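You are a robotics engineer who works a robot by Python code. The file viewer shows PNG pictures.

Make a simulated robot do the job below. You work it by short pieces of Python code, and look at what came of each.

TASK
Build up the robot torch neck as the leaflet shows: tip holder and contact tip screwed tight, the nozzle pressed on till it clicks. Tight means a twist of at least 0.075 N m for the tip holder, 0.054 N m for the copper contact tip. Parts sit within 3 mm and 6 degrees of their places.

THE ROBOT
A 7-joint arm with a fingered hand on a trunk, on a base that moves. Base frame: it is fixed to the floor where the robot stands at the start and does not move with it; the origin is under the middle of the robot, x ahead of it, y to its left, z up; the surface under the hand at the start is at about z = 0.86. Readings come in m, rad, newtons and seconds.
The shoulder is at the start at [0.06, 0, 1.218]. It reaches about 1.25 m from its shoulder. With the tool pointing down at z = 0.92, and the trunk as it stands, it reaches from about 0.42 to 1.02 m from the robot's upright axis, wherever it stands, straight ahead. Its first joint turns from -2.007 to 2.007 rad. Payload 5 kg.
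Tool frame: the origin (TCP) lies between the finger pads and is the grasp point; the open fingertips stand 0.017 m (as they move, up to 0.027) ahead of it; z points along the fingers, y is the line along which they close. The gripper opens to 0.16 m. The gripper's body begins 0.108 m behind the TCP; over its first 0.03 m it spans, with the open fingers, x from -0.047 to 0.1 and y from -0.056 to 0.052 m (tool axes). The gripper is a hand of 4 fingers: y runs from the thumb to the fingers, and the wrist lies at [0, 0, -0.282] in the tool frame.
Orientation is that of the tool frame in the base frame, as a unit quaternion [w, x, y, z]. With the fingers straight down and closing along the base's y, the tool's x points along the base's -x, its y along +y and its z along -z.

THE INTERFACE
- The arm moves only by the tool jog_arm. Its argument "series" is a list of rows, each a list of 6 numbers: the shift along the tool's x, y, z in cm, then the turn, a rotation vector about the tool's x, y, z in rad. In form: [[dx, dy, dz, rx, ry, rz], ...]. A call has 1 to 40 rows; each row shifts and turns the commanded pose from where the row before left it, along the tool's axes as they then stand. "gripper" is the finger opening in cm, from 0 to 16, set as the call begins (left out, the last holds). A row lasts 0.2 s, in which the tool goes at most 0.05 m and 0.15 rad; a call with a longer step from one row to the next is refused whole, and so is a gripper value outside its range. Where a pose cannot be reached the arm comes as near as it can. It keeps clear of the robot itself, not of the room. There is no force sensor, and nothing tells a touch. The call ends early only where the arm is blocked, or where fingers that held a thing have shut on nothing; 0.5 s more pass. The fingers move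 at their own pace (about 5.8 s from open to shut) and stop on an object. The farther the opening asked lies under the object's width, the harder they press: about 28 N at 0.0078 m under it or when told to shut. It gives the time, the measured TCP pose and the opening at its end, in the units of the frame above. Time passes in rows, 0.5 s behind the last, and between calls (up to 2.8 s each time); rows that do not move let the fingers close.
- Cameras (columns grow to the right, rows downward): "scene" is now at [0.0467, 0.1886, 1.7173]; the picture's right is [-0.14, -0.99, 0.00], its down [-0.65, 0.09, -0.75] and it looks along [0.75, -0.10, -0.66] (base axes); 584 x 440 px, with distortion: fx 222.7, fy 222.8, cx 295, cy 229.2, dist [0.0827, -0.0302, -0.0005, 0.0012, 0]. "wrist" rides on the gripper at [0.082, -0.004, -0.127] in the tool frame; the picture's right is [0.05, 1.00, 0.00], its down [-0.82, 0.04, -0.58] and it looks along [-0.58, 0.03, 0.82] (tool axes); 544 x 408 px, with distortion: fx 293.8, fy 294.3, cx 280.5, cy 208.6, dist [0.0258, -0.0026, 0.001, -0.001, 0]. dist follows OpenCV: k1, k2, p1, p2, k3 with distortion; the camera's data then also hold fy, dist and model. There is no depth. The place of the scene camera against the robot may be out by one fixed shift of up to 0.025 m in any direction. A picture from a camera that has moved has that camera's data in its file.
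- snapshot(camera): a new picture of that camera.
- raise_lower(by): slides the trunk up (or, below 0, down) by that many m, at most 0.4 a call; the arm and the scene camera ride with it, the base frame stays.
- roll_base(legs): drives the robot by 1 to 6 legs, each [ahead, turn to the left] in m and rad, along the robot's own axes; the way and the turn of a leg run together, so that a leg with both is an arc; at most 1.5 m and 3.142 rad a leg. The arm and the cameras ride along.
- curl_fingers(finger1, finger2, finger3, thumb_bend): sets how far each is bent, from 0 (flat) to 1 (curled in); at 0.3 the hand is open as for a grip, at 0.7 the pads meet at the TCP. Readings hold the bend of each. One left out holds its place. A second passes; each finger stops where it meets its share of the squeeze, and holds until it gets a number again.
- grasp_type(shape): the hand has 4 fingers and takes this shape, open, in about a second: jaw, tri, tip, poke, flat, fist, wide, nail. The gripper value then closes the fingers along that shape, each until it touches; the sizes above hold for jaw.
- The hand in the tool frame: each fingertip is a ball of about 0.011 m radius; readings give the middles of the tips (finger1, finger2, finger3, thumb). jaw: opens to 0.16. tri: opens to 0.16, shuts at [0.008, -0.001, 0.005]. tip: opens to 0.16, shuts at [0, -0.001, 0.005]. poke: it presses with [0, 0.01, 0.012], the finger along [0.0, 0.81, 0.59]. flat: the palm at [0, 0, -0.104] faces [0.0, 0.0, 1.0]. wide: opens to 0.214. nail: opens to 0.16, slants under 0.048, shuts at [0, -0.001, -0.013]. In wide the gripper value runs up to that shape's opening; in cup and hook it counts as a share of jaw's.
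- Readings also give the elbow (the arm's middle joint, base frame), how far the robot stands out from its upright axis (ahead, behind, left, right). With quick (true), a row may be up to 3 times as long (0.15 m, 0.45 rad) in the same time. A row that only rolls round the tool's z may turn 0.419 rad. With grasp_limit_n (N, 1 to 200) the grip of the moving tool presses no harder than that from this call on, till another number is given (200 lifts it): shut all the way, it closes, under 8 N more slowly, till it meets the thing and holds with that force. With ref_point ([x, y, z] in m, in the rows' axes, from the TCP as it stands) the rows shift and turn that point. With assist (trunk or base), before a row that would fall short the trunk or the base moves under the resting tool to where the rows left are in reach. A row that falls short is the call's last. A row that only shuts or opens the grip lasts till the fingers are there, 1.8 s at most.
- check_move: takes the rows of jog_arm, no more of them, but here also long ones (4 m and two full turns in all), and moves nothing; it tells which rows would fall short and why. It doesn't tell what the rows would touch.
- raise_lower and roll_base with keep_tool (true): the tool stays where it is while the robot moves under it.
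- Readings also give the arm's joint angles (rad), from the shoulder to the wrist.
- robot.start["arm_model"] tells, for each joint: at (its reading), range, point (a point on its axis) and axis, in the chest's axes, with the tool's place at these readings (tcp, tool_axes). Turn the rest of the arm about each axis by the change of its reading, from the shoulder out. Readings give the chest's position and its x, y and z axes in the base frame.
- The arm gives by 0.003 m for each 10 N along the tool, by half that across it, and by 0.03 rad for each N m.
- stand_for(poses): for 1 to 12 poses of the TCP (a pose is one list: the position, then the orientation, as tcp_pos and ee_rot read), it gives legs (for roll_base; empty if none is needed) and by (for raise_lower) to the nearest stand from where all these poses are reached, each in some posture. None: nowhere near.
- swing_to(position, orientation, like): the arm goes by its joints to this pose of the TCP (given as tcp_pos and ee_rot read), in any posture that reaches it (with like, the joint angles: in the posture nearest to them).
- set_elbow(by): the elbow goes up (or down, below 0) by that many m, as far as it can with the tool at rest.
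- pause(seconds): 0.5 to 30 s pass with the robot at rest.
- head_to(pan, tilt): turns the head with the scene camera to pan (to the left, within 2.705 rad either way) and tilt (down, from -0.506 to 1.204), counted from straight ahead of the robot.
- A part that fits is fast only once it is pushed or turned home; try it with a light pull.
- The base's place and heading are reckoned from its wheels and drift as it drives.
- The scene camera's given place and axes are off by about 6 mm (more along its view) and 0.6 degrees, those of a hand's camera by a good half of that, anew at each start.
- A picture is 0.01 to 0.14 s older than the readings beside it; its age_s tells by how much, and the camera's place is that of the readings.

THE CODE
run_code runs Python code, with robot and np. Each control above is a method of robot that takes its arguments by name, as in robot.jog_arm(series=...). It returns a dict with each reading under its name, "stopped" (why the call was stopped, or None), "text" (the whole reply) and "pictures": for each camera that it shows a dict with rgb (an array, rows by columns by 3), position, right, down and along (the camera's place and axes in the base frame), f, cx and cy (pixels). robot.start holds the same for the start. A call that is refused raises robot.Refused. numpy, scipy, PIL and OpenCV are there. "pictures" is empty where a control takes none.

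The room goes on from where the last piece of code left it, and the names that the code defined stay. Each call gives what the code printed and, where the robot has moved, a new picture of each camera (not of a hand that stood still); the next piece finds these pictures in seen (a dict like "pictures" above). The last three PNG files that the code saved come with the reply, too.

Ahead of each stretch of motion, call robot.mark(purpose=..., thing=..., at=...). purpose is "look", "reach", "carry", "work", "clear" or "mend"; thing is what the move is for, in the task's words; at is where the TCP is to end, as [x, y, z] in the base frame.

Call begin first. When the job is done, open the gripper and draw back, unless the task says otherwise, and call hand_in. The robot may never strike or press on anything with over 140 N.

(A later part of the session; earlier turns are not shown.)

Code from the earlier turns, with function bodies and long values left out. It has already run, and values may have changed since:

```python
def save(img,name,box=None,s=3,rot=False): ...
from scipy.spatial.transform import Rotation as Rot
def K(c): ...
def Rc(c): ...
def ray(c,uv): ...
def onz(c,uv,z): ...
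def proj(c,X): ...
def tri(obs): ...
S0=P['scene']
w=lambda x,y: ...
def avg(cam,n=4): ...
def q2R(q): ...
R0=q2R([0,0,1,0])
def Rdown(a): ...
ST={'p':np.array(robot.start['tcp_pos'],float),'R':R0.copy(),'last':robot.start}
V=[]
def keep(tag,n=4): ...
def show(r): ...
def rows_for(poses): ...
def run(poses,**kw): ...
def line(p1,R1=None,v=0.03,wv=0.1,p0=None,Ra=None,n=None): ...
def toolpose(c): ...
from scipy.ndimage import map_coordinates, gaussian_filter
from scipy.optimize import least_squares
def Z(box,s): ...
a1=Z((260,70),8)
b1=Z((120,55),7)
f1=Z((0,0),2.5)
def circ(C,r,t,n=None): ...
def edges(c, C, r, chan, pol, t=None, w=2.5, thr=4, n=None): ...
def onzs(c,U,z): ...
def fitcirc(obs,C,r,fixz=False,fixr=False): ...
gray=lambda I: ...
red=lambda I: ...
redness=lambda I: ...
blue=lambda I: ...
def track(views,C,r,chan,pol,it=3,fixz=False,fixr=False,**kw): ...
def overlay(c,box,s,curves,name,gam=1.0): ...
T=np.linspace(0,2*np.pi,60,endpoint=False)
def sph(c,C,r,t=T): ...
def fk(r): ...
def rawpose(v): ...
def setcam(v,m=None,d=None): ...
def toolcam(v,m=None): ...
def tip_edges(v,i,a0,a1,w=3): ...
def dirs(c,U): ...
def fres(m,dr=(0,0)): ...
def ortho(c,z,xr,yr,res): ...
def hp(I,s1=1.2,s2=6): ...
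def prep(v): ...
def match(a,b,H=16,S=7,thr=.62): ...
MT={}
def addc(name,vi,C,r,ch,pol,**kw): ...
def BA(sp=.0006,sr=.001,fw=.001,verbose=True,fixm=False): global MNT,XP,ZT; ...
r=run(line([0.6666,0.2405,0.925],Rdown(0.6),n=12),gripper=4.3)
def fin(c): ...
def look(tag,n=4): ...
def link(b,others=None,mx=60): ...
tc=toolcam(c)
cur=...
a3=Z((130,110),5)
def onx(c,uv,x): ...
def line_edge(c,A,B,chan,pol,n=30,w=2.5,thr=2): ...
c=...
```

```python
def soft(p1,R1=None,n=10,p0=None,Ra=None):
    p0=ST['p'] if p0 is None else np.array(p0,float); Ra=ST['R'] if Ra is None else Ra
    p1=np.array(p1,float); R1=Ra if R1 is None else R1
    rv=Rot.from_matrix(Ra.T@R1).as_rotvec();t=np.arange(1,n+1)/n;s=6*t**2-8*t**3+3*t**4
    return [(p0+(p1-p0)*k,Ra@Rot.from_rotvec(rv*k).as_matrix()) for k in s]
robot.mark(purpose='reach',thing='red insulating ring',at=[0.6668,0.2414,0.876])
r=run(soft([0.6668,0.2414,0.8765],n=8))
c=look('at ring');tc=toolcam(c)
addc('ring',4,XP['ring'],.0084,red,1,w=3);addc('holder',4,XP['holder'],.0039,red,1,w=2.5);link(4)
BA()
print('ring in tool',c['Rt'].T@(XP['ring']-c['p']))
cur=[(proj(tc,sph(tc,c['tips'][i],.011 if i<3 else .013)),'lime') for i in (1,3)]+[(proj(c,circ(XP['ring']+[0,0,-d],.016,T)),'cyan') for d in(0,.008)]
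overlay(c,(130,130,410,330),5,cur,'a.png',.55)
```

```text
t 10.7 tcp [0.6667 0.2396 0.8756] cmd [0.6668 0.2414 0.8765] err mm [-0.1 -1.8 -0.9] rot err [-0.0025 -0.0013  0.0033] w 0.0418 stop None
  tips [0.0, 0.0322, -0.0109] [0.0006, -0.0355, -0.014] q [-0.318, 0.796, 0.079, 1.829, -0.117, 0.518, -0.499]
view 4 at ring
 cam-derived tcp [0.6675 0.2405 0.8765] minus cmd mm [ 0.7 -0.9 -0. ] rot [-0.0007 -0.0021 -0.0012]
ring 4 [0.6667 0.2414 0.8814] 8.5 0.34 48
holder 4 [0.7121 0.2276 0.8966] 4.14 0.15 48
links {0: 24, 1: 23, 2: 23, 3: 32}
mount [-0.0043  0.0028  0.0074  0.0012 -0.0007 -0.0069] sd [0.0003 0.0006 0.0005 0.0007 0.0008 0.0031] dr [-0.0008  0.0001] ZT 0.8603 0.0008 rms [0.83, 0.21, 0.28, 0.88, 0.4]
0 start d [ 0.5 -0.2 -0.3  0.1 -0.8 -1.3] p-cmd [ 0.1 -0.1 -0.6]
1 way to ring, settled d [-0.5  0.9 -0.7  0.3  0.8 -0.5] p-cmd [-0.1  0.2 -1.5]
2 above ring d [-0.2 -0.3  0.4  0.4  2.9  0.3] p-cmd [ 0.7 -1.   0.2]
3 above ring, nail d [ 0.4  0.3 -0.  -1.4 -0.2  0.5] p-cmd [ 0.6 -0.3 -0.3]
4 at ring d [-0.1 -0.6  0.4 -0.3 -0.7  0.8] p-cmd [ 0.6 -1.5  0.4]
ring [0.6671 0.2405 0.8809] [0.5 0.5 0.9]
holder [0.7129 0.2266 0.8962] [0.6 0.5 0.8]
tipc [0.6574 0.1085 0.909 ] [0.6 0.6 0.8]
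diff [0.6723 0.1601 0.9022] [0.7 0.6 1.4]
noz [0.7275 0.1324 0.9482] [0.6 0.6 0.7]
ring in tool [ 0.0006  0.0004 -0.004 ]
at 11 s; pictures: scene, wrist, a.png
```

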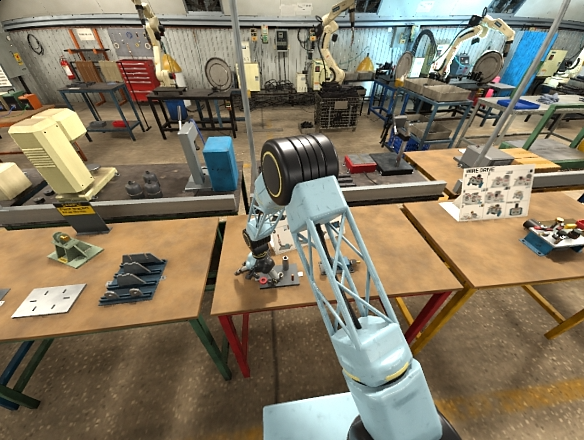

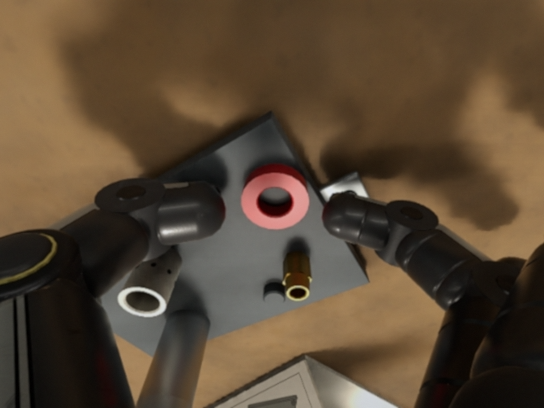

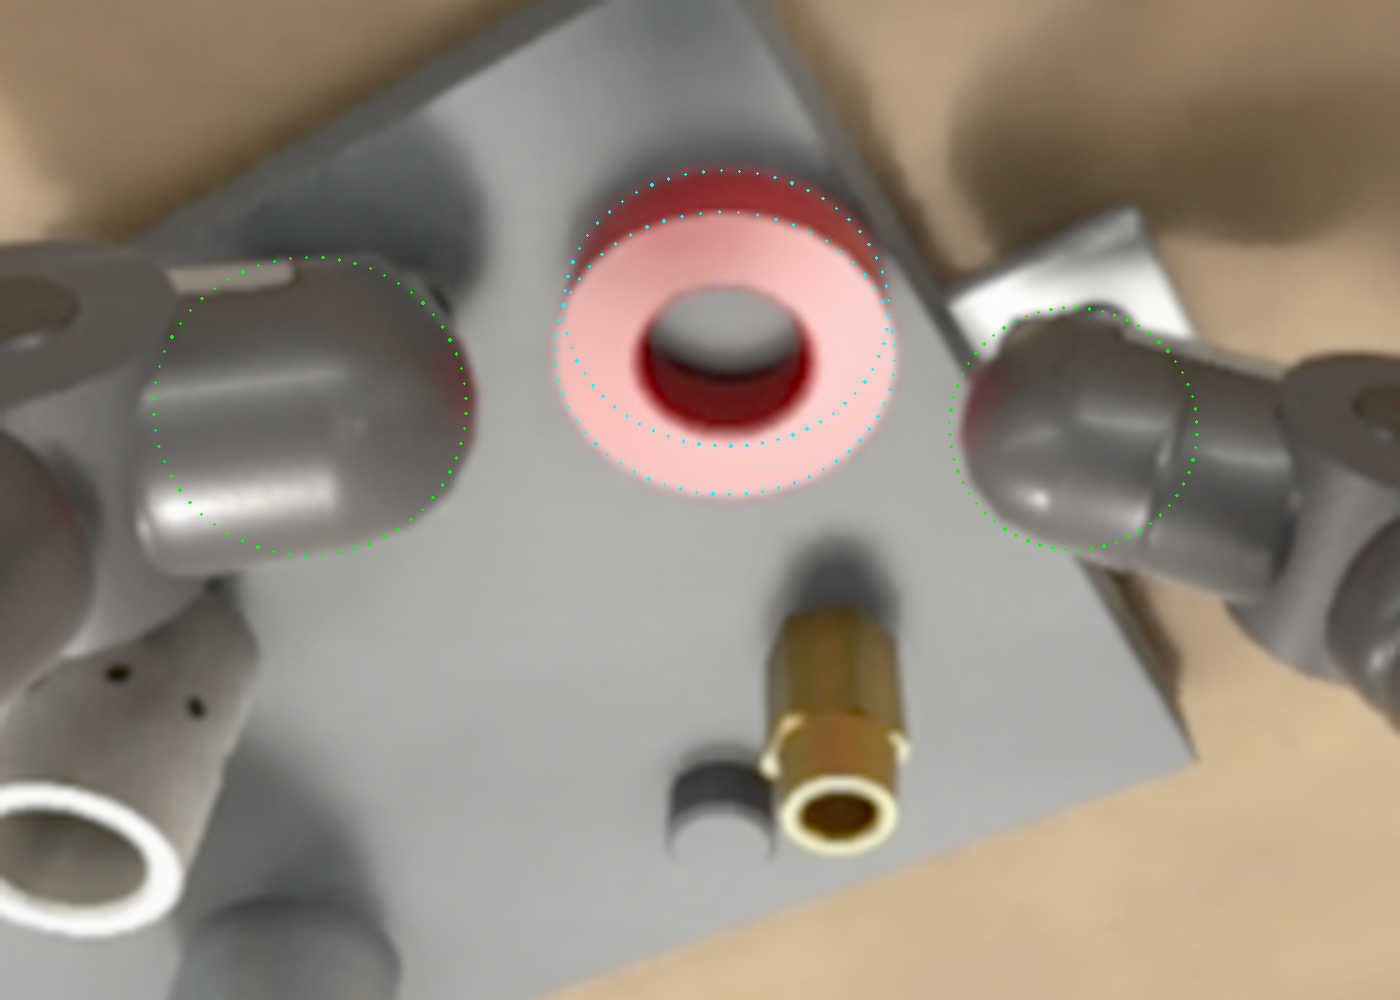

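```python
def hold(n): return [(ST['p'].copy(),ST['R'].copy())]*n
r=run(line(ST['p']+[0.0002,0.0008,-0.0018],n=1))
r=run(hold(1),gripper=0,grasp_limit_n=5)
c=look('ring gripped');tc=toolcam(c)
cur=[(proj(tc,sph(tc,c['tips'][i],.011 if i<3 else .013)),'lime') for i in (1,3)]+[(proj(c,circ(XP['ring']+[0,0,-d],.016,T)),'cyan') for d in(0,.008)]
overlay(c,(130,130,410,330),5,cur,'a.png',.55)
```

```text
t 11.3 tcp [0.667  0.2411 0.874 ] cmd [0.667  0.2422 0.8747] err mm [ 0.  -1.1 -0.7] rot err [-0.0025 -0.0013  0.0033] w 0.0418 stop None
  tips [0.0, 0.0322, -0.0109] [0.0006, -0.0355, -0.014] q [-0.318, 0.799, 0.077, 1.829, -0.117, 0.517, -0.497]
t 13.0 tcp [0.6671 0.2398 0.8746] cmd [0.667  0.2422 0.8747] err mm [ 0.1 -2.4 -0.1] rot err [-0.0031 -0.0032  0.0033] w 0.0242 stop None
  tips [-0.0005, 0.0208, -0.0131] [-0.0001, -0.0255, -0.0142] q [-0.318, 0.798, 0.079, 1.829, -0.117, 0.518, -0.497]
view 5 ring gripped
 cam-derived tcp [0.6666 0.2396 0.8752] minus cmd mm [-0.4 -2.6  0.5] rot [-0.0012 -0.0035 -0.0005]
at 13 s; pictures: scene, wrist, a.png
```

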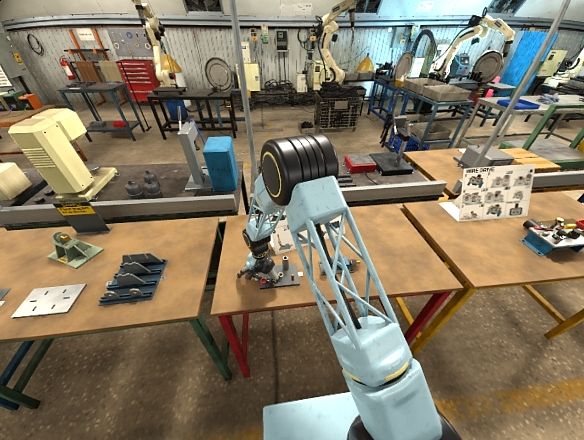

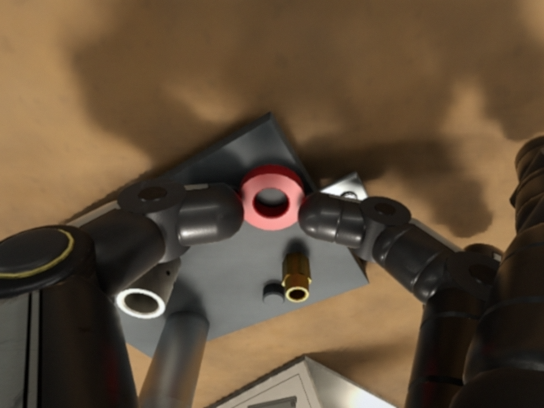

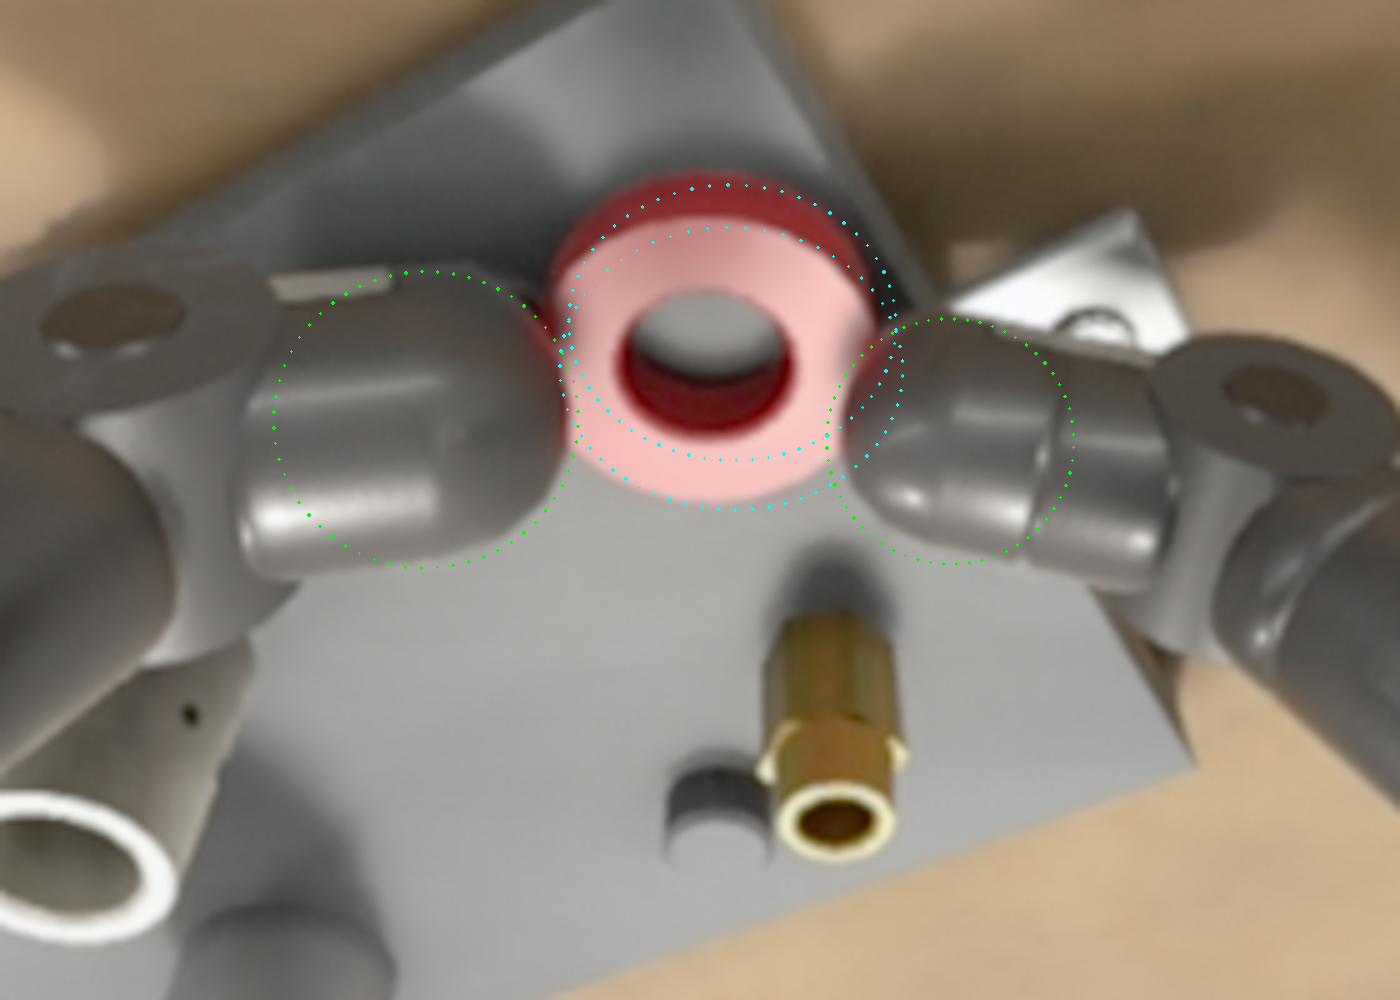

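```python
sz=Z((230,160),7)
known=[(XP['ring'],sz(234,841)),(XP['noz'],sz(387,684)),(XP['diff'],sz(354,802)),(XP['tipc'],sz(438,804)),(XP['holder'],sz(251,771)),([.752,.256,.8728],sz(210,749)),([.6352,.2578,.8728],sz(209,899)),([.6319,.08,.8727],sz(487,869))]
def scam(x,S=S0):
    c=dict(S);M=Rc(S)@Rot.from_rotvec(x[3:]).as_matrix().T;c['position']=S['position']+x[:3];c['right'],c['down'],c['along']=M;return c
f=least_squares(lambda x:np.r_[np.concatenate([proj(scam(x),X)[0]-u for X,u in known])/.3,x[:3]/.015,x[3:]/.01],np.zeros(6),x_scale=1e-3);print(f.x,f.fun[:16]*.3)
SX=f.x;S0c=scam(SX)
c0=Z((95,115),12)
print('stud top',tri([(V[0],c0(338,712)),(S0c,sz(673,632))]))
print('collar',tri([(V[0],c0(484,547)),(S0c,sz(671,664))]))
for z in(.96,.98,1.0):
    C=onz(V[0],c0(484,547),z);o=track([V[0]],C,.016*(1.264-z)/.284,blue,-1,fixz=True,thr=40);print(o[:3],onz(V[0],c0(338,712),z+.035))
print('leaflet corners',onz(V[0],(313.5,205),.861),onz(S0c,sz(325,665),.861),onz(S0c,sz(805,513),.861))
```

```text
[-0.0027 -0.0086  0.0014  0.0005  0.0037  0.0008] [-0.0931  0.3094  0.1071  0.1876  0.2645 -0.0231  0.0042  0.1344 -0.0474
 -0.2233 -0.2076  0.2772 -0.1088 -0.4103  0.0874 -0.2279]
stud top (array([ 0.7079, -0.0499,  0.9937]), [array([ 0.4 , -0.35]), array([ 0.06, -0.1 ])])
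collar (array([ 0.7085, -0.0512,  0.9618]), [array([-0.23,  0.15]), array([-0.04,  0.05])])
(array([ 0.7099, -0.0517,  0.96  ]), np.float64(0.016159053739646507), np.float64(0.3123407454501273)) [ 0.7075 -0.0497  0.995 ]
(array([ 0.6995, -0.0415,  0.98  ]), np.float64(0.015093642151639223), np.float64(0.312341366678417)) [ 0.6959 -0.0382  1.015 ]
(array([ 0.6891, -0.0312,  1.    ]), np.float64(0.014028229910550704), np.float64(0.312341752160566)) [ 0.6843 -0.0268  1.035 ]
leaflet corners [0.8258 0.174  0.861 ] [0.8309 0.1709 0.861 ] [ 0.9446 -0.2298  0.861 ]
at 13 s; pictures: none, as the robot has not moved
```

```python
def bez(ctrl,R1=None,n=16,r0=0.0,r1=1.0,p0=None,Ra=None):
    from math import comb
    p0=ST['p'] if p0 is None else np.array(p0,float);Ra=ST['R'] if Ra is None else Ra
    C=np.array([p0]+[np.array(x,float) for x in ctrl]);m=len(C)-1
    rv=np.zeros(3) if R1 is None else (np.array([0,0,R1]) if np.isscalar(R1) else Rot.from_matrix(Ra.T@R1).as_rotvec())
    out=[]
    for t in np.arange(1,n+1)/n:
        s=3*t*t-2*t**3;k=np.clip((t-r0)/(r1-r0),0,1);k=0.5*k+0.5*(3*k*k-2*k**3)
        out.append((sum(comb(m,i)*s**i*(1-s)**(m-i)*C[i] for i in range(m+1)),Ra@Rot.from_rotvec(rv*k).as_matrix()))
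    return out
def mx(poses):
    a=np.array(rows_for(poses));return len(a),np.linalg.norm(a[:,:3],axis=1).max(),np.linalg.norm(a[:,3:],axis=1).max()
robot.mark(purpose='carry',thing='red insulating ring',at=[0.709,-0.051,0.964])
p0=ST['p'].copy()
up=[(p0+[0,0,z],ST['R']) for z in(.004,.012,.020,.028)]
C=np.array([p0+[0,0,.028],p0+[0,0,.14],[.69,.08,1.085],[.709,-.049,1.055]])
ss=np.cumsum([.03,.05,.07,.085,.09,.09,.09,.09,.09,.085,.08,.07,.045,.025,.01])
path=up+[((1-s)**3*C[0]+3*s*(1-s)**2*C[1]+3*s*s*(1-s)*C[2]+s**3*C[3],ST['R']) for s in ss]
print(ss[-1],mx(path))
r=run(path)
c=look('ring above neck');save(c['rgb'],'a.png',None,2.5)
```

```text
1.0 (19, np.float64(3.5998353034399186), np.float64(0.0))
t 14.5 tcp [0.6661 0.2411 0.9222] cmd [ 0.709 -0.049  1.055] err mm [ -42.9  290.1 -132.8] rot err [-0.0031 -0.0032  0.0033] w 0.0106 stop stopped in row 6: the held thing left the tool; the commanded pose is now the measured one
  tips [0.0007, 0.013, -0.0121] [0.0, -0.019, -0.0137] q [-0.309, 0.723, 0.089, 1.838, -0.112, 0.583, -0.503]
view 6 ring above neck
 cam-derived tcp [0.6662 0.2404 0.9231] minus cmd mm [ -42.8  289.4 -131.9] rot [-0.0003 -0.0039  0.0006]
at 15 s; pictures: scene, wrist, a.png
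```

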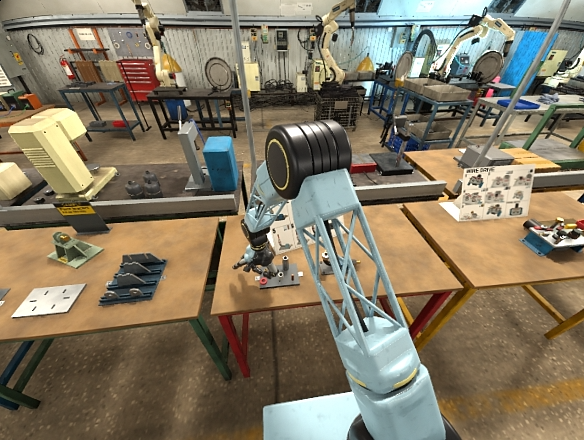

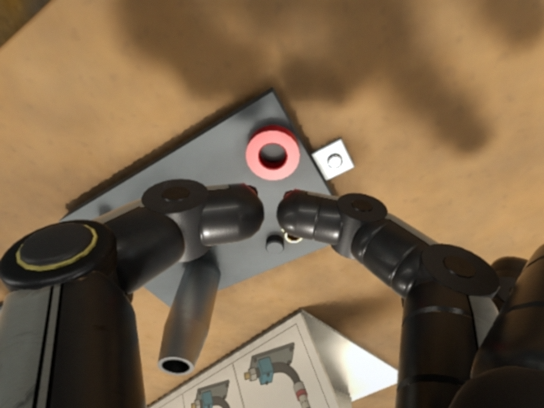

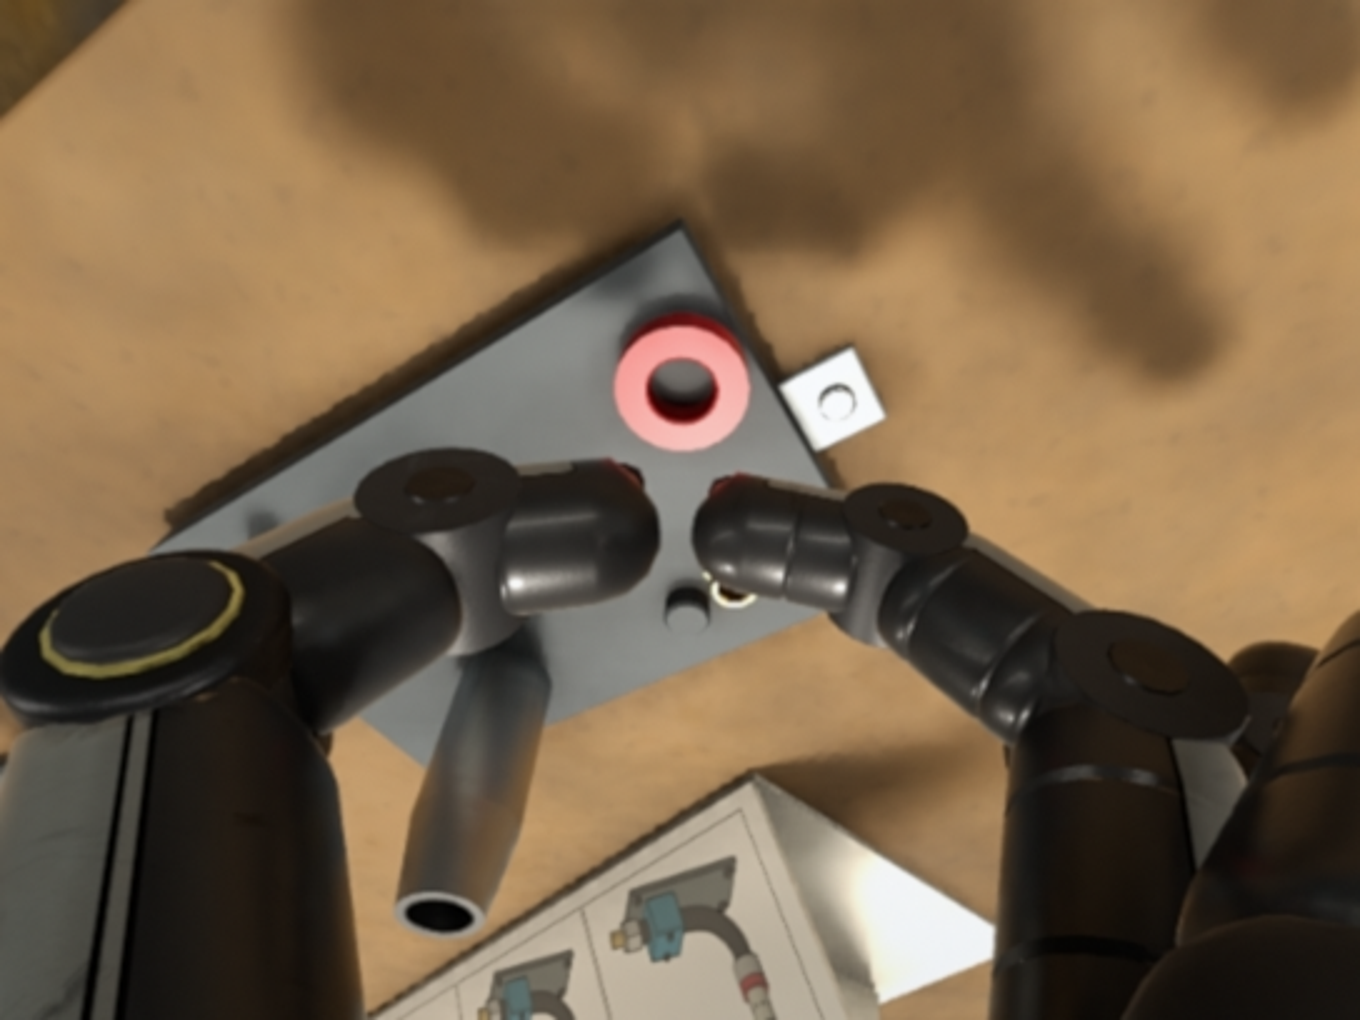

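```python
print(r['text'])
c=V[6];ST['p']=(c['p0']+c['tcp'])/2;ST['R']=Rot.from_rotvec([-0.0012,-0.0036,0.0015]).as_matrix()@Rdown(.6);c['cmd_p']=ST['p'].copy();c['tag']='after slip'
link(6,[0,1,2,3]);addc('noz',6,XP['noz'],.0111,blue,-1,w=2.5);link(5,[3,4]);addc('holder',5,XP['holder'],.0039,red,1,w=4)
BA()
RING=track([V[6]],onz(V[6],(272.5,155),.8808),.0084,red,1,fixz=True)[0];print(RING)
for vi in(2,3,6):
    U=line_edge(V[vi],[.64,.2577,.8726],[.68,.257,.8726],redness,0,n=8);print(onzs(V[vi],U,.8726)[:,:2].T)
```

```text
time: 14.5
tcp_pos: [0.6661, 0.2411, 0.9222]
ee_rot: [0.002, 0.294, 0.956, -0.001]
width: 0.0106
shape: nail
bend: [0.03, 0.73, 0.03, 0.58]
fingertips: [[0.0305, 0.1243, -0.0137], [0.0007, 0.013, -0.0121], [-0.0303, 0.1242, -0.0139], [0.0, -0.019, -0.0137]]
joint angles: [-0.309, 0.723, 0.089, 1.838, -0.112, 0.583, -0.503]
elbow: [0.4054, 0.1141, 1.5636]
joints allow a turn about the tool's z of: [4.538, -3.316]
trunk travel left (down, up): [-0.573, 0.417]
robot x, y, heading: [0.0049, -0.0004, -0.001]
stands out: [0.778, 0.31, 0.378, 0.35]
chest position: [-0.0009, 0.0, 1.2178]
chest axes: [[1.0, 0.0, 0.0003], [0.0, 1.0, 0.0001], [-0.0003, -0.0001, 1.0]]
head pan, tilt: [-0.138, 0.716]
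stopped in row 6: the held thing left the tool; the commanded pose is now the measured one
links {0: 47, 1: 35, 2: 21, 3: 57}
noz 6 [0.7269 0.1318 0.9482] 11.21 0.41 48
links {3: 24, 4: 33}
holder 5 [0.711  0.2265 0.8962] 4.12 0.16 48
mount [-0.0043  0.0028  0.0074  0.0013 -0.0007 -0.0071] sd [0.0003 0.0006 0.0005 0.0006 0.0007 0.0031] dr [-0.0009  0.0002] ZT 0.8606 0.0008 rms [0.96, 0.27, 0.28, 0.89, 0.43]
0 start d [ 0.3 -0.1 -0.6  0.3 -0.8 -1.2] p-cmd [-0.1 -0.  -0.9]
1 way to ring, settled d [-0.7  0.9 -0.8  0.4  0.7 -0.4] p-cmd [-0.3  0.2 -1.7]
2 above ring d [-0.5 -0.4  0.4  0.5  2.7  0.4] p-cmd [ 0.4 -1.1  0.1]
3 above ring, nail d [ 0.1  0.1  0.  -1.3 -0.2  0.6] p-cmd [ 0.2 -0.4 -0.3]
4 at ring d [-0.4 -0.7  0.4 -0.1 -1.   0.7] p-cmd [ 0.3 -1.7  0.4]
5 ring gripped d [ 0.5  0.4  1.2 -0.   0.3  0.2] p-cmd [ 0.1 -2.2  1.7]
6 after slip d [ 0.8 -0.1 -0.4 -0.5  0.3 -0.4] p-cmd [ 0.8 -0.4  0. ]
ring [0.6667 0.2405 0.8812] [0.5 0.5 0.8]
holder [0.7124 0.2266 0.8965] [0.6 0.4 0.7]
tipc [0.6571 0.1087 0.9093] [0.5 0.6 0.8]
diff [0.6719 0.1602 0.9024] [0.7 0.5 1.4]
noz [0.727  0.1326 0.9484] [0.6 0.5 0.7]
[0.664  0.2402 0.8808]
[[0.64   0.6458 0.6515 0.6572 0.6627 0.6686 0.6743]
 [0.2582 0.2583 0.2581 0.2579 0.2561 0.2575 0.2575]]
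[[0.6629 0.6686]
 [0.2562 0.2564]]
[[0.6629]
 [0.2564]]
at 15 s; pictures: none, as the robot has not moved
```

```python
robot.mark(purpose='mend',thing='red insulating ring',at=[0.6638,0.245,0.886])
r=robot.grasp_type(shape='tip'); ST['last']=r; show(r)
RT=Rot.from_rotvec([-0.13,0,0]).as_matrix()@R0
path=bez([[0.6638,0.2452,0.925],[0.6638,0.2452,0.912]],RT,n=10);print(mx(path))
r=run(path,gripper=4.7,grasp_limit_n=10)
if r['width']>0.052: r=run(hold(1),gripper=4.7)
r=run(soft([0.6638,0.2452,0.8880],n=6))
c=look('at ring, tip');tc=toolcam(c);vi=len(V)-1
addc('ring2',6,RING,.0084,red,1,w=3);addc('ring2',vi,RING,.0084,red,1,w=4);addc('holder',vi,XP['holder'],.0039,red,1,w=3.5);link(vi,[0,1,2,3,6])
BA(verbose=False);print(c['p'],c['p']-ST['p'])
print('ring in tool',c['Rt'].T@(XP['ring2']-c['p']),'tips',c['p']+c['Rt']@c['tips'][1],c['p']+c['Rt']@c['tips'][3])
cur=[(proj(tc,sph(tc,c['tips'][i],.011 if i<3 else .013)),'lime') for i in (1,3)]+[(proj(c,circ(XP['ring2']+[0,0,-d],.016,T)),'cyan') for d in(0,.008)]
overlay(c,(130,110,410,310),5,cur,'a.png',.55)
```

```text
t 15.6 tcp [0.6663 0.2415 0.922 ] cmd [0.6662 0.2408 0.9226] err mm [ 0.1  0.7 -0.6] rot err [-0.0013  0.0023  0.0018] w 0.1588 stop None
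  tips [-0.0002, 0.086, 0.0079] [0.0, -0.0883, 0.0063] q [-0.309, 0.723, 0.089, 1.836, -0.11, 0.586, -0.503]
(10, np.float64(0.23813253363997314), np.float64(0.07589233265586982))
t 18.1 tcp [0.665  0.2463 0.911 ] cmd [0.6638 0.2452 0.912 ] err mm [ 1.2  1.1 -1. ] rot err [-0.0001 -0.0023 -0.0039] w 0.0502 stop None
  tips [0.0007, 0.0293, 0.0065] [0.0001, -0.0416, 0.0037] q [-0.332, 0.764, 0.141, 1.796, -0.354, 0.672, -0.843]
t 19.5 tcp [0.6654 0.2451 0.8888] cmd [0.6638 0.2452 0.888 ] err mm [ 1.6 -0.1  0.8] rot err [-0.0001 -0.0024 -0.0059] w 0.0474 stop None
  tips [-0.0005, 0.0338, 0.006] [0.0004, -0.0362, 0.0045] q [-0.337, 0.801, 0.131, 1.791, -0.363, 0.641, -0.833]
view 7 at ring, tip
 cam-derived tcp [0.6655 0.2428 0.8883] minus cmd mm [ 1.7 -2.4  0.3] rot [-0.0004 -0.0031 -0.0075]
ring2 6 [0.664  0.2402 0.8808] 8.43 0.13 48
ring2 7 [0.6637 0.239  0.8808] 8.49 0.24 48
holder 7 [0.7115 0.2255 0.8965] 3.96 0.31 48
links {0: 60, 1: 60, 2: 60, 3: 26, 6: 14}
mount [-0.0043  0.0028  0.0074  0.0012 -0.0006 -0.0074] sd [0.0003 0.0006 0.0005 0.0005 0.0006 0.0029] dr [-0.0009  0.0002] ZT 0.8606 0.0007 rms [0.9, 0.29, 0.28, 0.93, 0.43]
ring [0.6667 0.2404 0.8811] [0.5 0.5 0.8]
holder [0.7123 0.2265 0.8965] [0.5 0.4 0.7]
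tipc [0.6571 0.1086 0.9092] [0.5 0.6 0.8]
diff [0.6719 0.1601 0.9024] [0.6 0.5 1.4]
noz [0.727  0.1325 0.9483] [0.6 0.5 0.6]
ring2 [0.6639 0.2401 0.8811] [0.7 0.5 1.2]
[0.6656 0.2439 0.8889] [ 0.0018 -0.0013  0.0009]
ring in tool [ 0.0017 -0.0028  0.0082] tips [0.6663 0.2766 0.8785] [0.665  0.2074 0.8891]
at 20 s; pictures: scene, wrist, a.png
```

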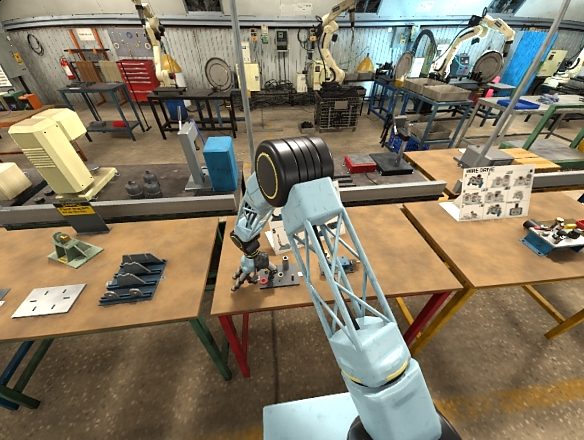

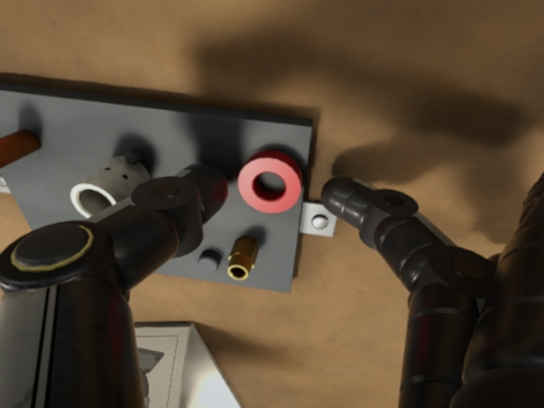

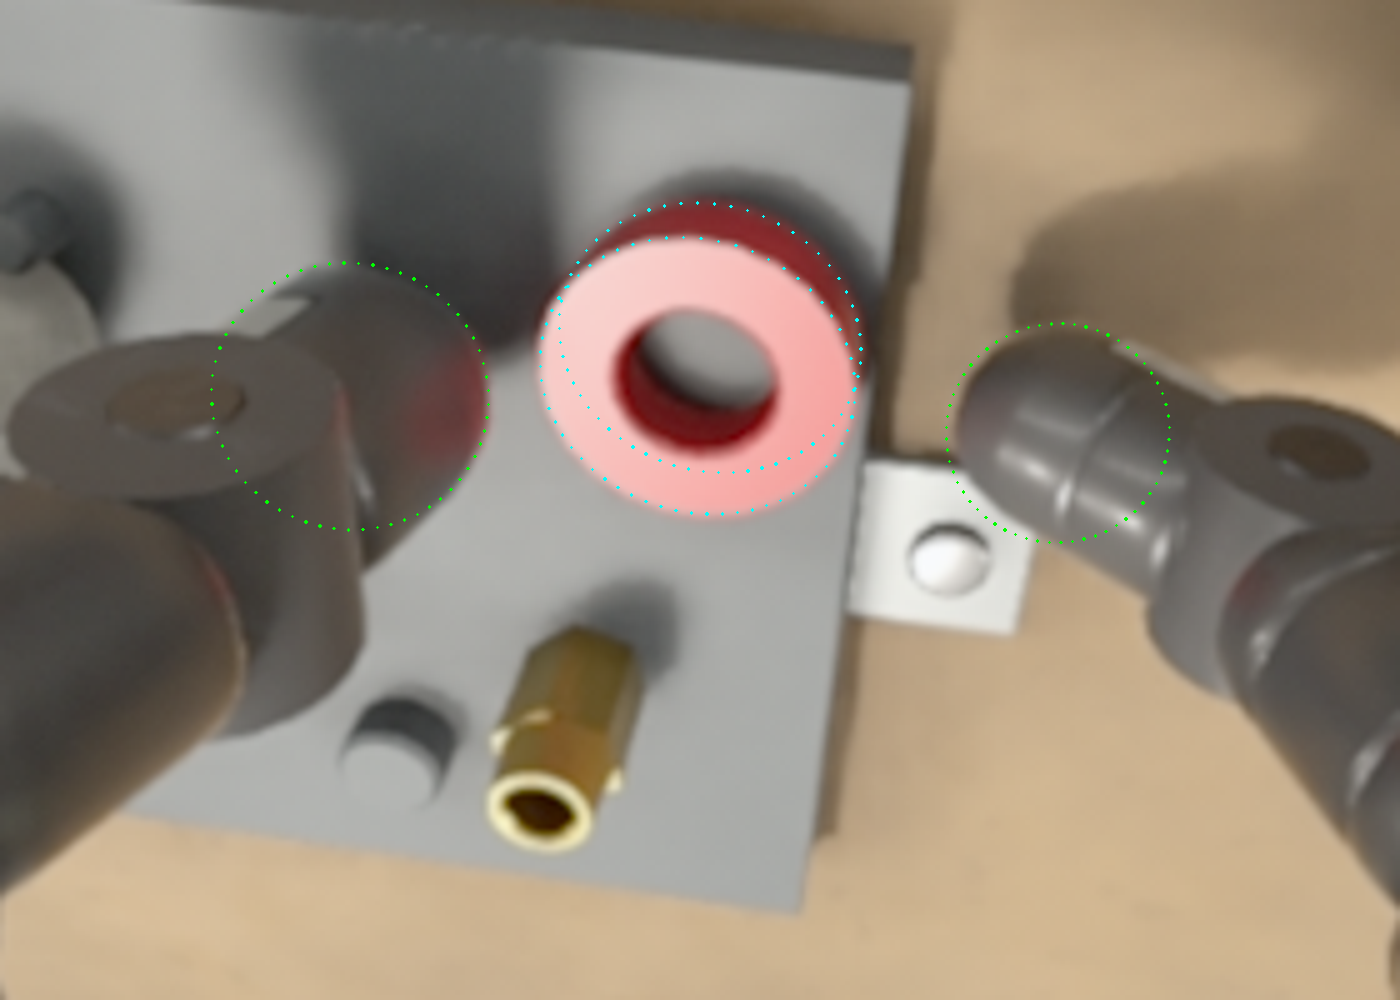

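```python
ST['p']=np.array([0.6655,0.2445,0.8886]);ST['R']=Rot.from_rotvec([0,-0.002,-0.005]).as_matrix()@RT
r=run(line([0.6638,0.2452,0.8854],RT,n=2))
r=run(hold(1),gripper=0,grasp_limit_n=10)
c=look('ring gripped 2');tc=toolcam(c);vi=len(V)-1
addc('holder',vi,XP['holder'],.0039,red,1,w=3.5);link(vi,[1,2,7])
BA(verbose=False);print(c['p'],c['p']-ST['p'])
RG=track([c],XP['ring2']+[0,.003,0],.0084,red,1,fixz=True,w=4)[0];print(RG)
print('ring in tool',c['Rt'].T@(RG-c['p']),'tips',c['p']+c['Rt']@c['tips'][1],c['p']+c['Rt']@c['tips'][3])
cur=[(proj(tc,sph(tc,c['tips'][i],.011 if i<3 else .013)),'lime') for i in (1,3)]+[(proj(c,circ(RG+[0,0,-d],.016,T)),'cyan') for d in(0,.008)]
overlay(c,(130,110,410,310),5,cur,'a.png',.55)
```

```text
t 20.2 tcp [0.6621 0.2459 0.8852] cmd [0.6638 0.2452 0.8854] err mm [-1.7  0.7 -0.2] rot err [-0.0021  0.0041  0.0017] w 0.0474 stop None
  tips [-0.0005, 0.0338, 0.006] [-0.0002, -0.0374, 0.0043] q [-0.339, 0.806, 0.134, 1.789, -0.365, 0.642, -0.838]
t 22.3 tcp [0.6633 0.2465 0.8866] cmd [0.6638 0.2452 0.8854] err mm [-0.5  1.3  1.2] rot err [-0.0041  0.0023  0.0039] w 0.0277 stop None
  tips [0.0006, 0.0196, 0.0047] [-0.0001, -0.0288, 0.0043] q [-0.34, 0.805, 0.133, 1.789, -0.367, 0.648, -0.836]
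view 8 ring gripped 2
 cam-derived tcp [0.6636 0.2454 0.8882] minus cmd mm [-0.2  0.2  2.8] rot [-0.0071  0.0035  0.0018]
holder 8 [0.714  0.2266 0.8965] 4.01 0.31 48
links {1: 60, 2: 60, 7: 60}
mount [-0.0044  0.0028  0.0075  0.001  -0.0005 -0.0074] sd [0.0003 0.0006 0.0005 0.0005 0.0006 0.0028] dr [-0.0009  0.0002] ZT 0.861 0.0007 rms [0.88, 0.29, 0.28, 0.94, 0.44]
ring [0.6667 0.2405 0.8814] [0.5 0.4 0.8]
holder [0.7123 0.2266 0.8967] [0.5 0.4 0.7]
tipc [0.6571 0.1089 0.9095] [0.5 0.6 0.8]
diff [0.6719 0.1603 0.9027] [0.6 0.5 1.4]
noz [0.7269 0.1327 0.9485] [0.6 0.5 0.6]
ring2 [0.6639 0.2402 0.8815] [0.6 0.5 1.2]
[0.6632 0.2451 0.8874] [-0.0006 -0.0001  0.002 ]
[0.6643 0.2407 0.8815]
ring in tool [-0.0011 -0.0036  0.0065] tips [0.6625 0.2639 0.8801] [0.6634 0.216  0.887 ]
at 22 s; pictures: scene, wrist, a.png
```

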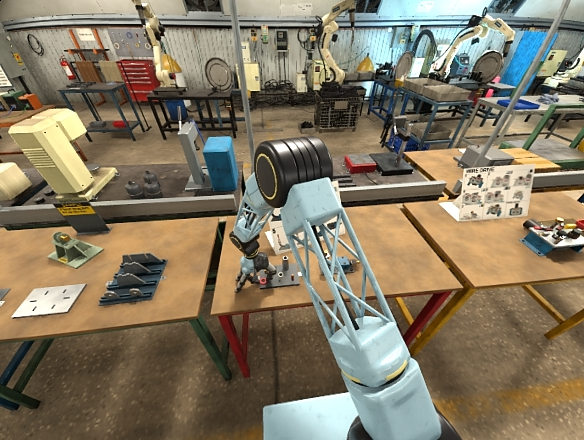

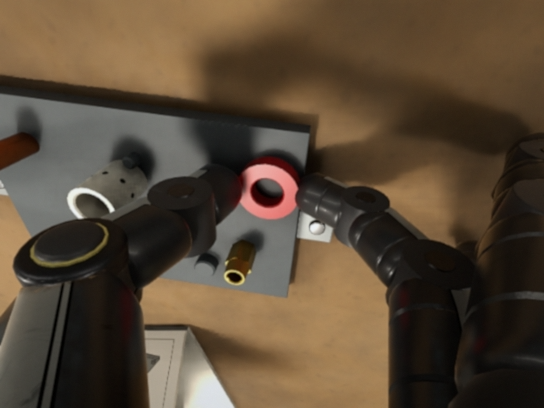

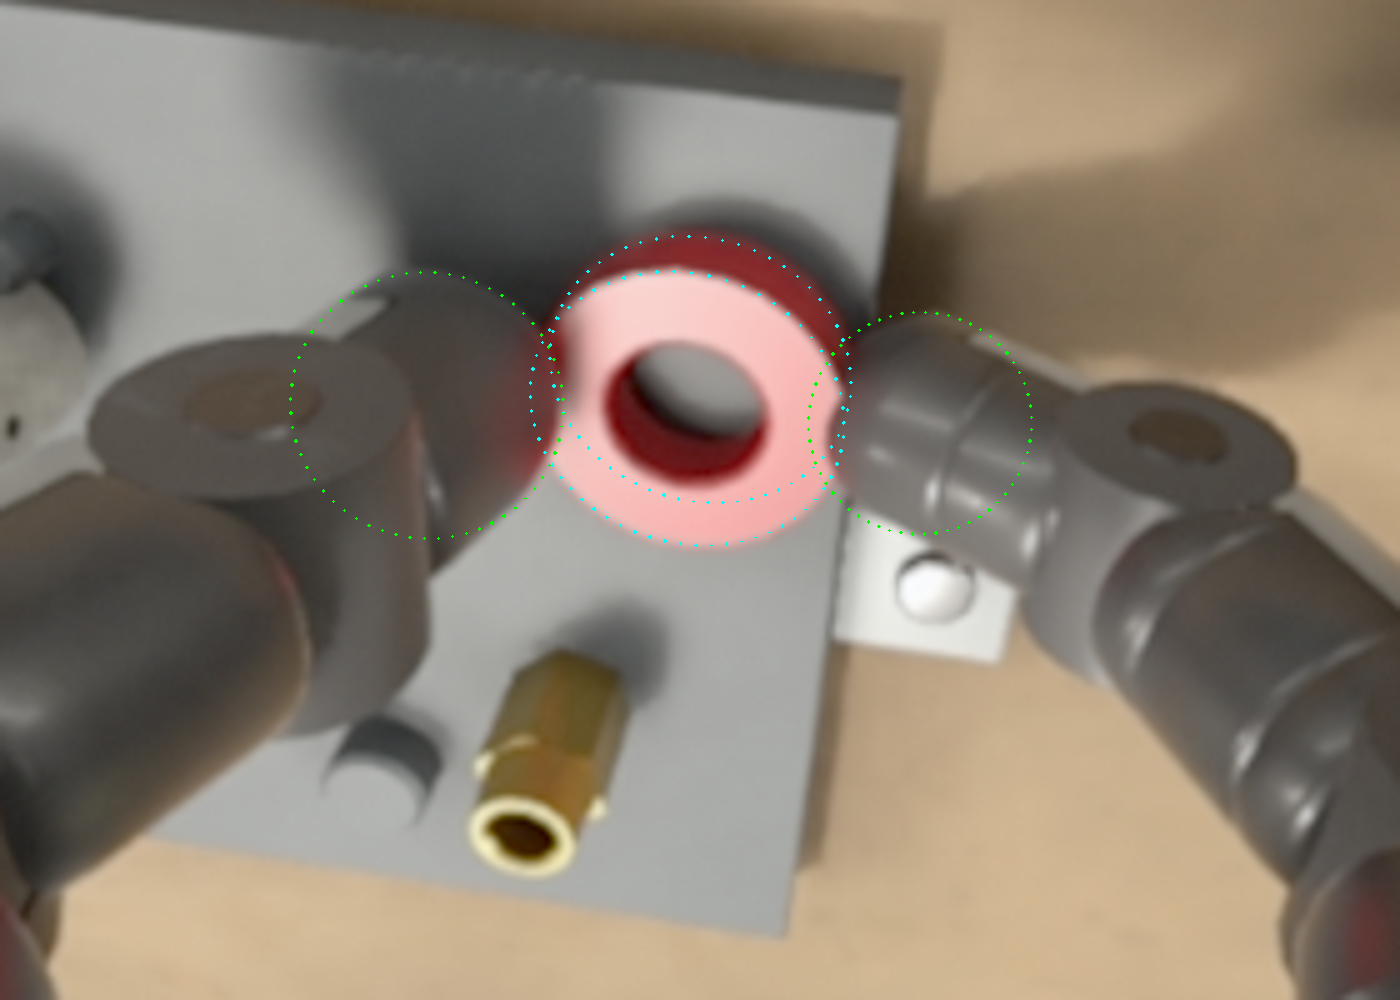

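```python
def run(poses,**kw):
    r=robot.jog_arm(series=rows_for(poses),**kw)
    ST['p'],ST['R']=poses[-1][0].copy(),poses[-1][1].copy(); ST['last']=r
    show(r)
    if r['stopped']: ST['p']=np.array(r['tcp_pos'],float);ST['R']=q2R(r['ee_rot'])
    return r
robot.mark(purpose='carry',thing='red insulating ring',at=[0.709,-0.047,0.972])
p0=ST['p'].copy()
r=run([(p0+[0,0,z],ST['R']) for z in(.003,.007,.012,.016)])
c=look('ring lifted');tc=toolcam(c)
cur=[(proj(tc,sph(tc,c['tips'][i],.011 if i<3 else .013)),'lime') for i in (1,3)]+[(proj(V[8],circ(RG+[0,0,-d],.016,T)),'cyan') for d in(0,.008)]
overlay(c,(130,110,410,310),5,cur,'a.png',.55)
```

```text
t 23.6 tcp [0.662  0.2443 0.9006] cmd [0.6638 0.2452 0.9014] err mm [-1.8 -0.9 -0.8] rot err [-0.0001  0.0062  0.0036] w 0.0176 stop None
  tips [0.0001, 0.0126, 0.003] [0.0001, -0.0236, 0.0045] q [-0.328, 0.78, 0.143, 1.796, -0.358, 0.661, -0.848]
view 9 ring lifted
 cam-derived tcp [0.6622 0.2456 0.9009] minus cmd mm [-1.6  0.4 -0.5] rot [0.0029 0.0041 0.0033]
at 24 s; pictures: scene, wrist, a.png
```

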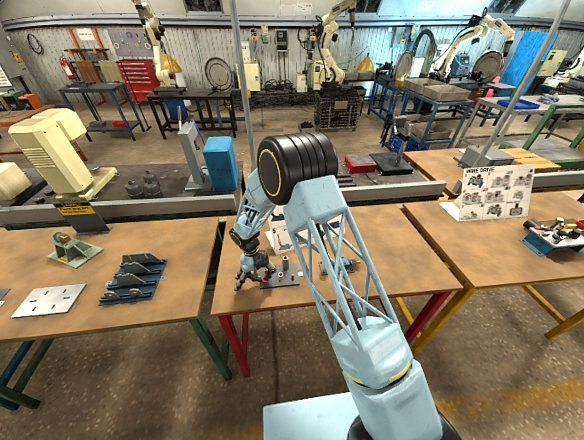

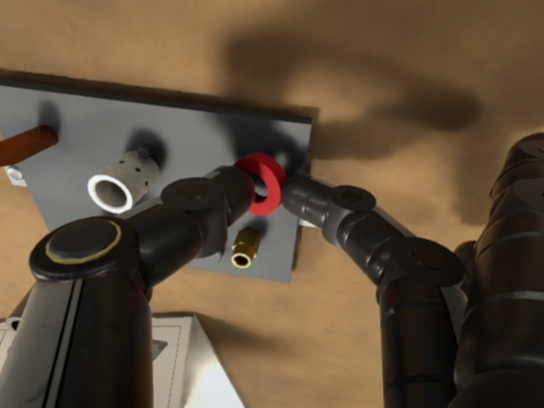

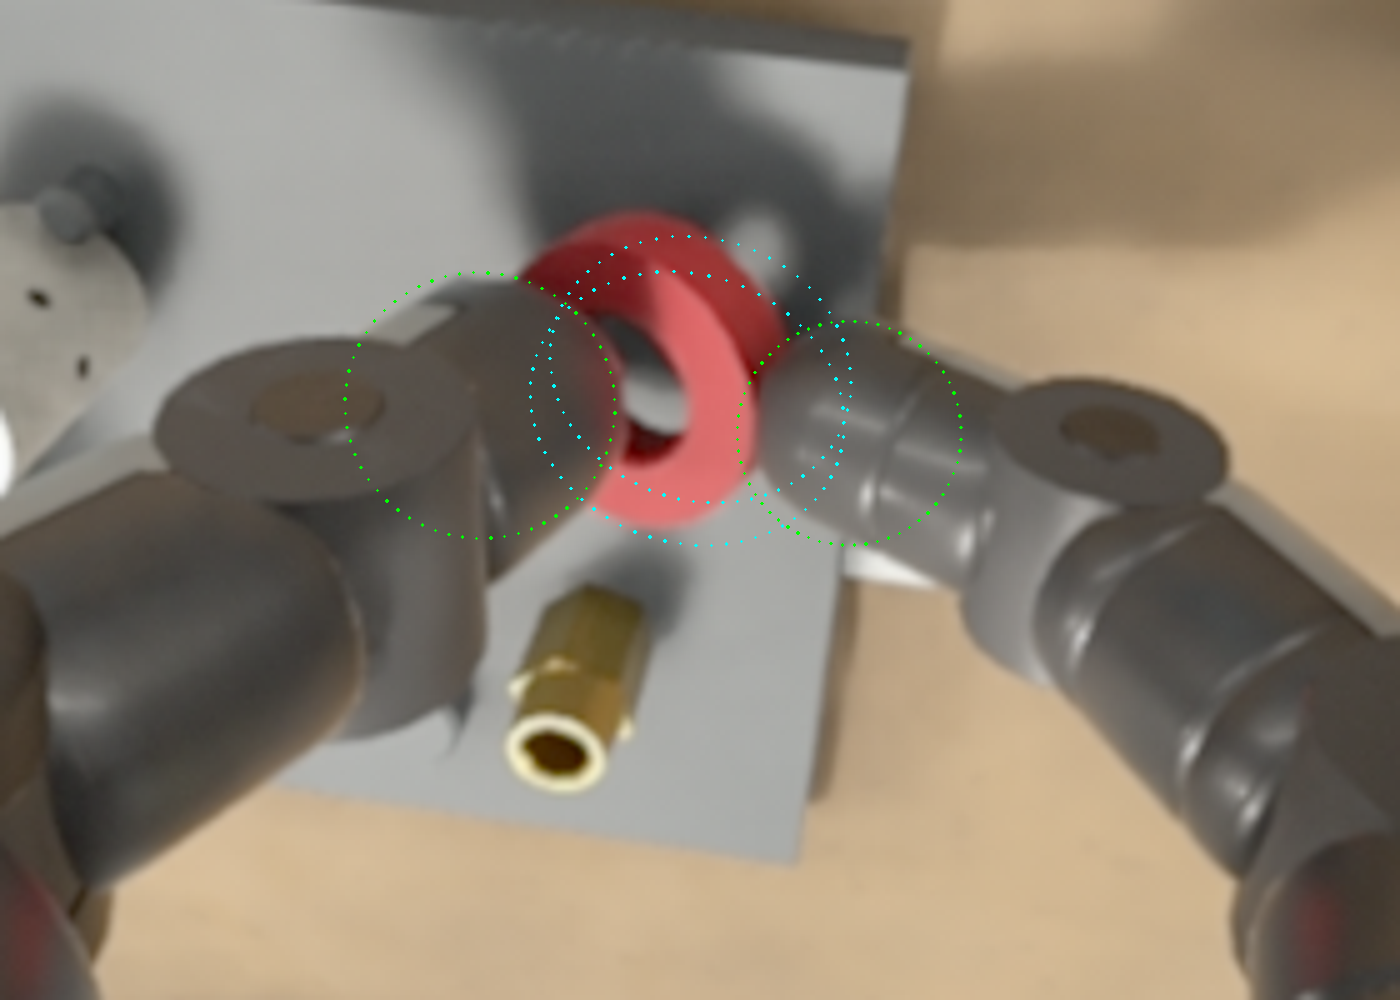

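```python
c2,_=avg('wrist',8);print(np.abs(c2['rgb']-V[9]['rgb'])[150:220,230:290].mean(),c2['position'],V[9]['raw']['position'])
V[9]['rgb']=c2['rgb'];c=V[9]
addc('holder',9,XP['holder'],.0039,red,1,w=3.5);addc('diff',9,XP['diff'],.0117,blue,-1,w=3.5);link(9,[1,2,7,8]);BA(verbose=False);print(c['p'])
save(255*(c['rgb']/255)**.6,'a.png',(215,135,315,230),12)
```

```text
0.9751289682539682 [0.5802 0.2575 1.0271] [0.5802 0.2575 1.0271]
holder 9 [0.7114 0.2277 0.8967] 3.95 0.24 48
diff 9 [0.671  0.1616 0.9027] 11.46 0.27 48
links {1: 60, 2: 60, 7: 60, 8: 60}
mount [-0.0044  0.0026  0.0074  0.0012 -0.0003 -0.0083] sd [0.0003 0.0005 0.0005 0.0005 0.0006 0.0027] dr [-0.0008  0.0001] ZT 0.861 0.0007 rms [0.83, 0.29, 0.27, 0.97, 0.45]
ring [0.6665 0.2405 0.8815] [0.5 0.4 0.8]
holder [0.7121 0.2266 0.8968] [0.5 0.4 0.7]
tipc [0.657  0.1089 0.9094] [0.5 0.6 0.7]
diff [0.6717 0.1603 0.9028] [0.5 0.5 0.7]
noz [0.7268 0.1328 0.9485] [0.6 0.5 0.6]
ring2 [0.6637 0.2402 0.8815] [0.6 0.5 1.1]
[0.6626 0.2447 0.9012]
at 24 s; pictures: a.png
```

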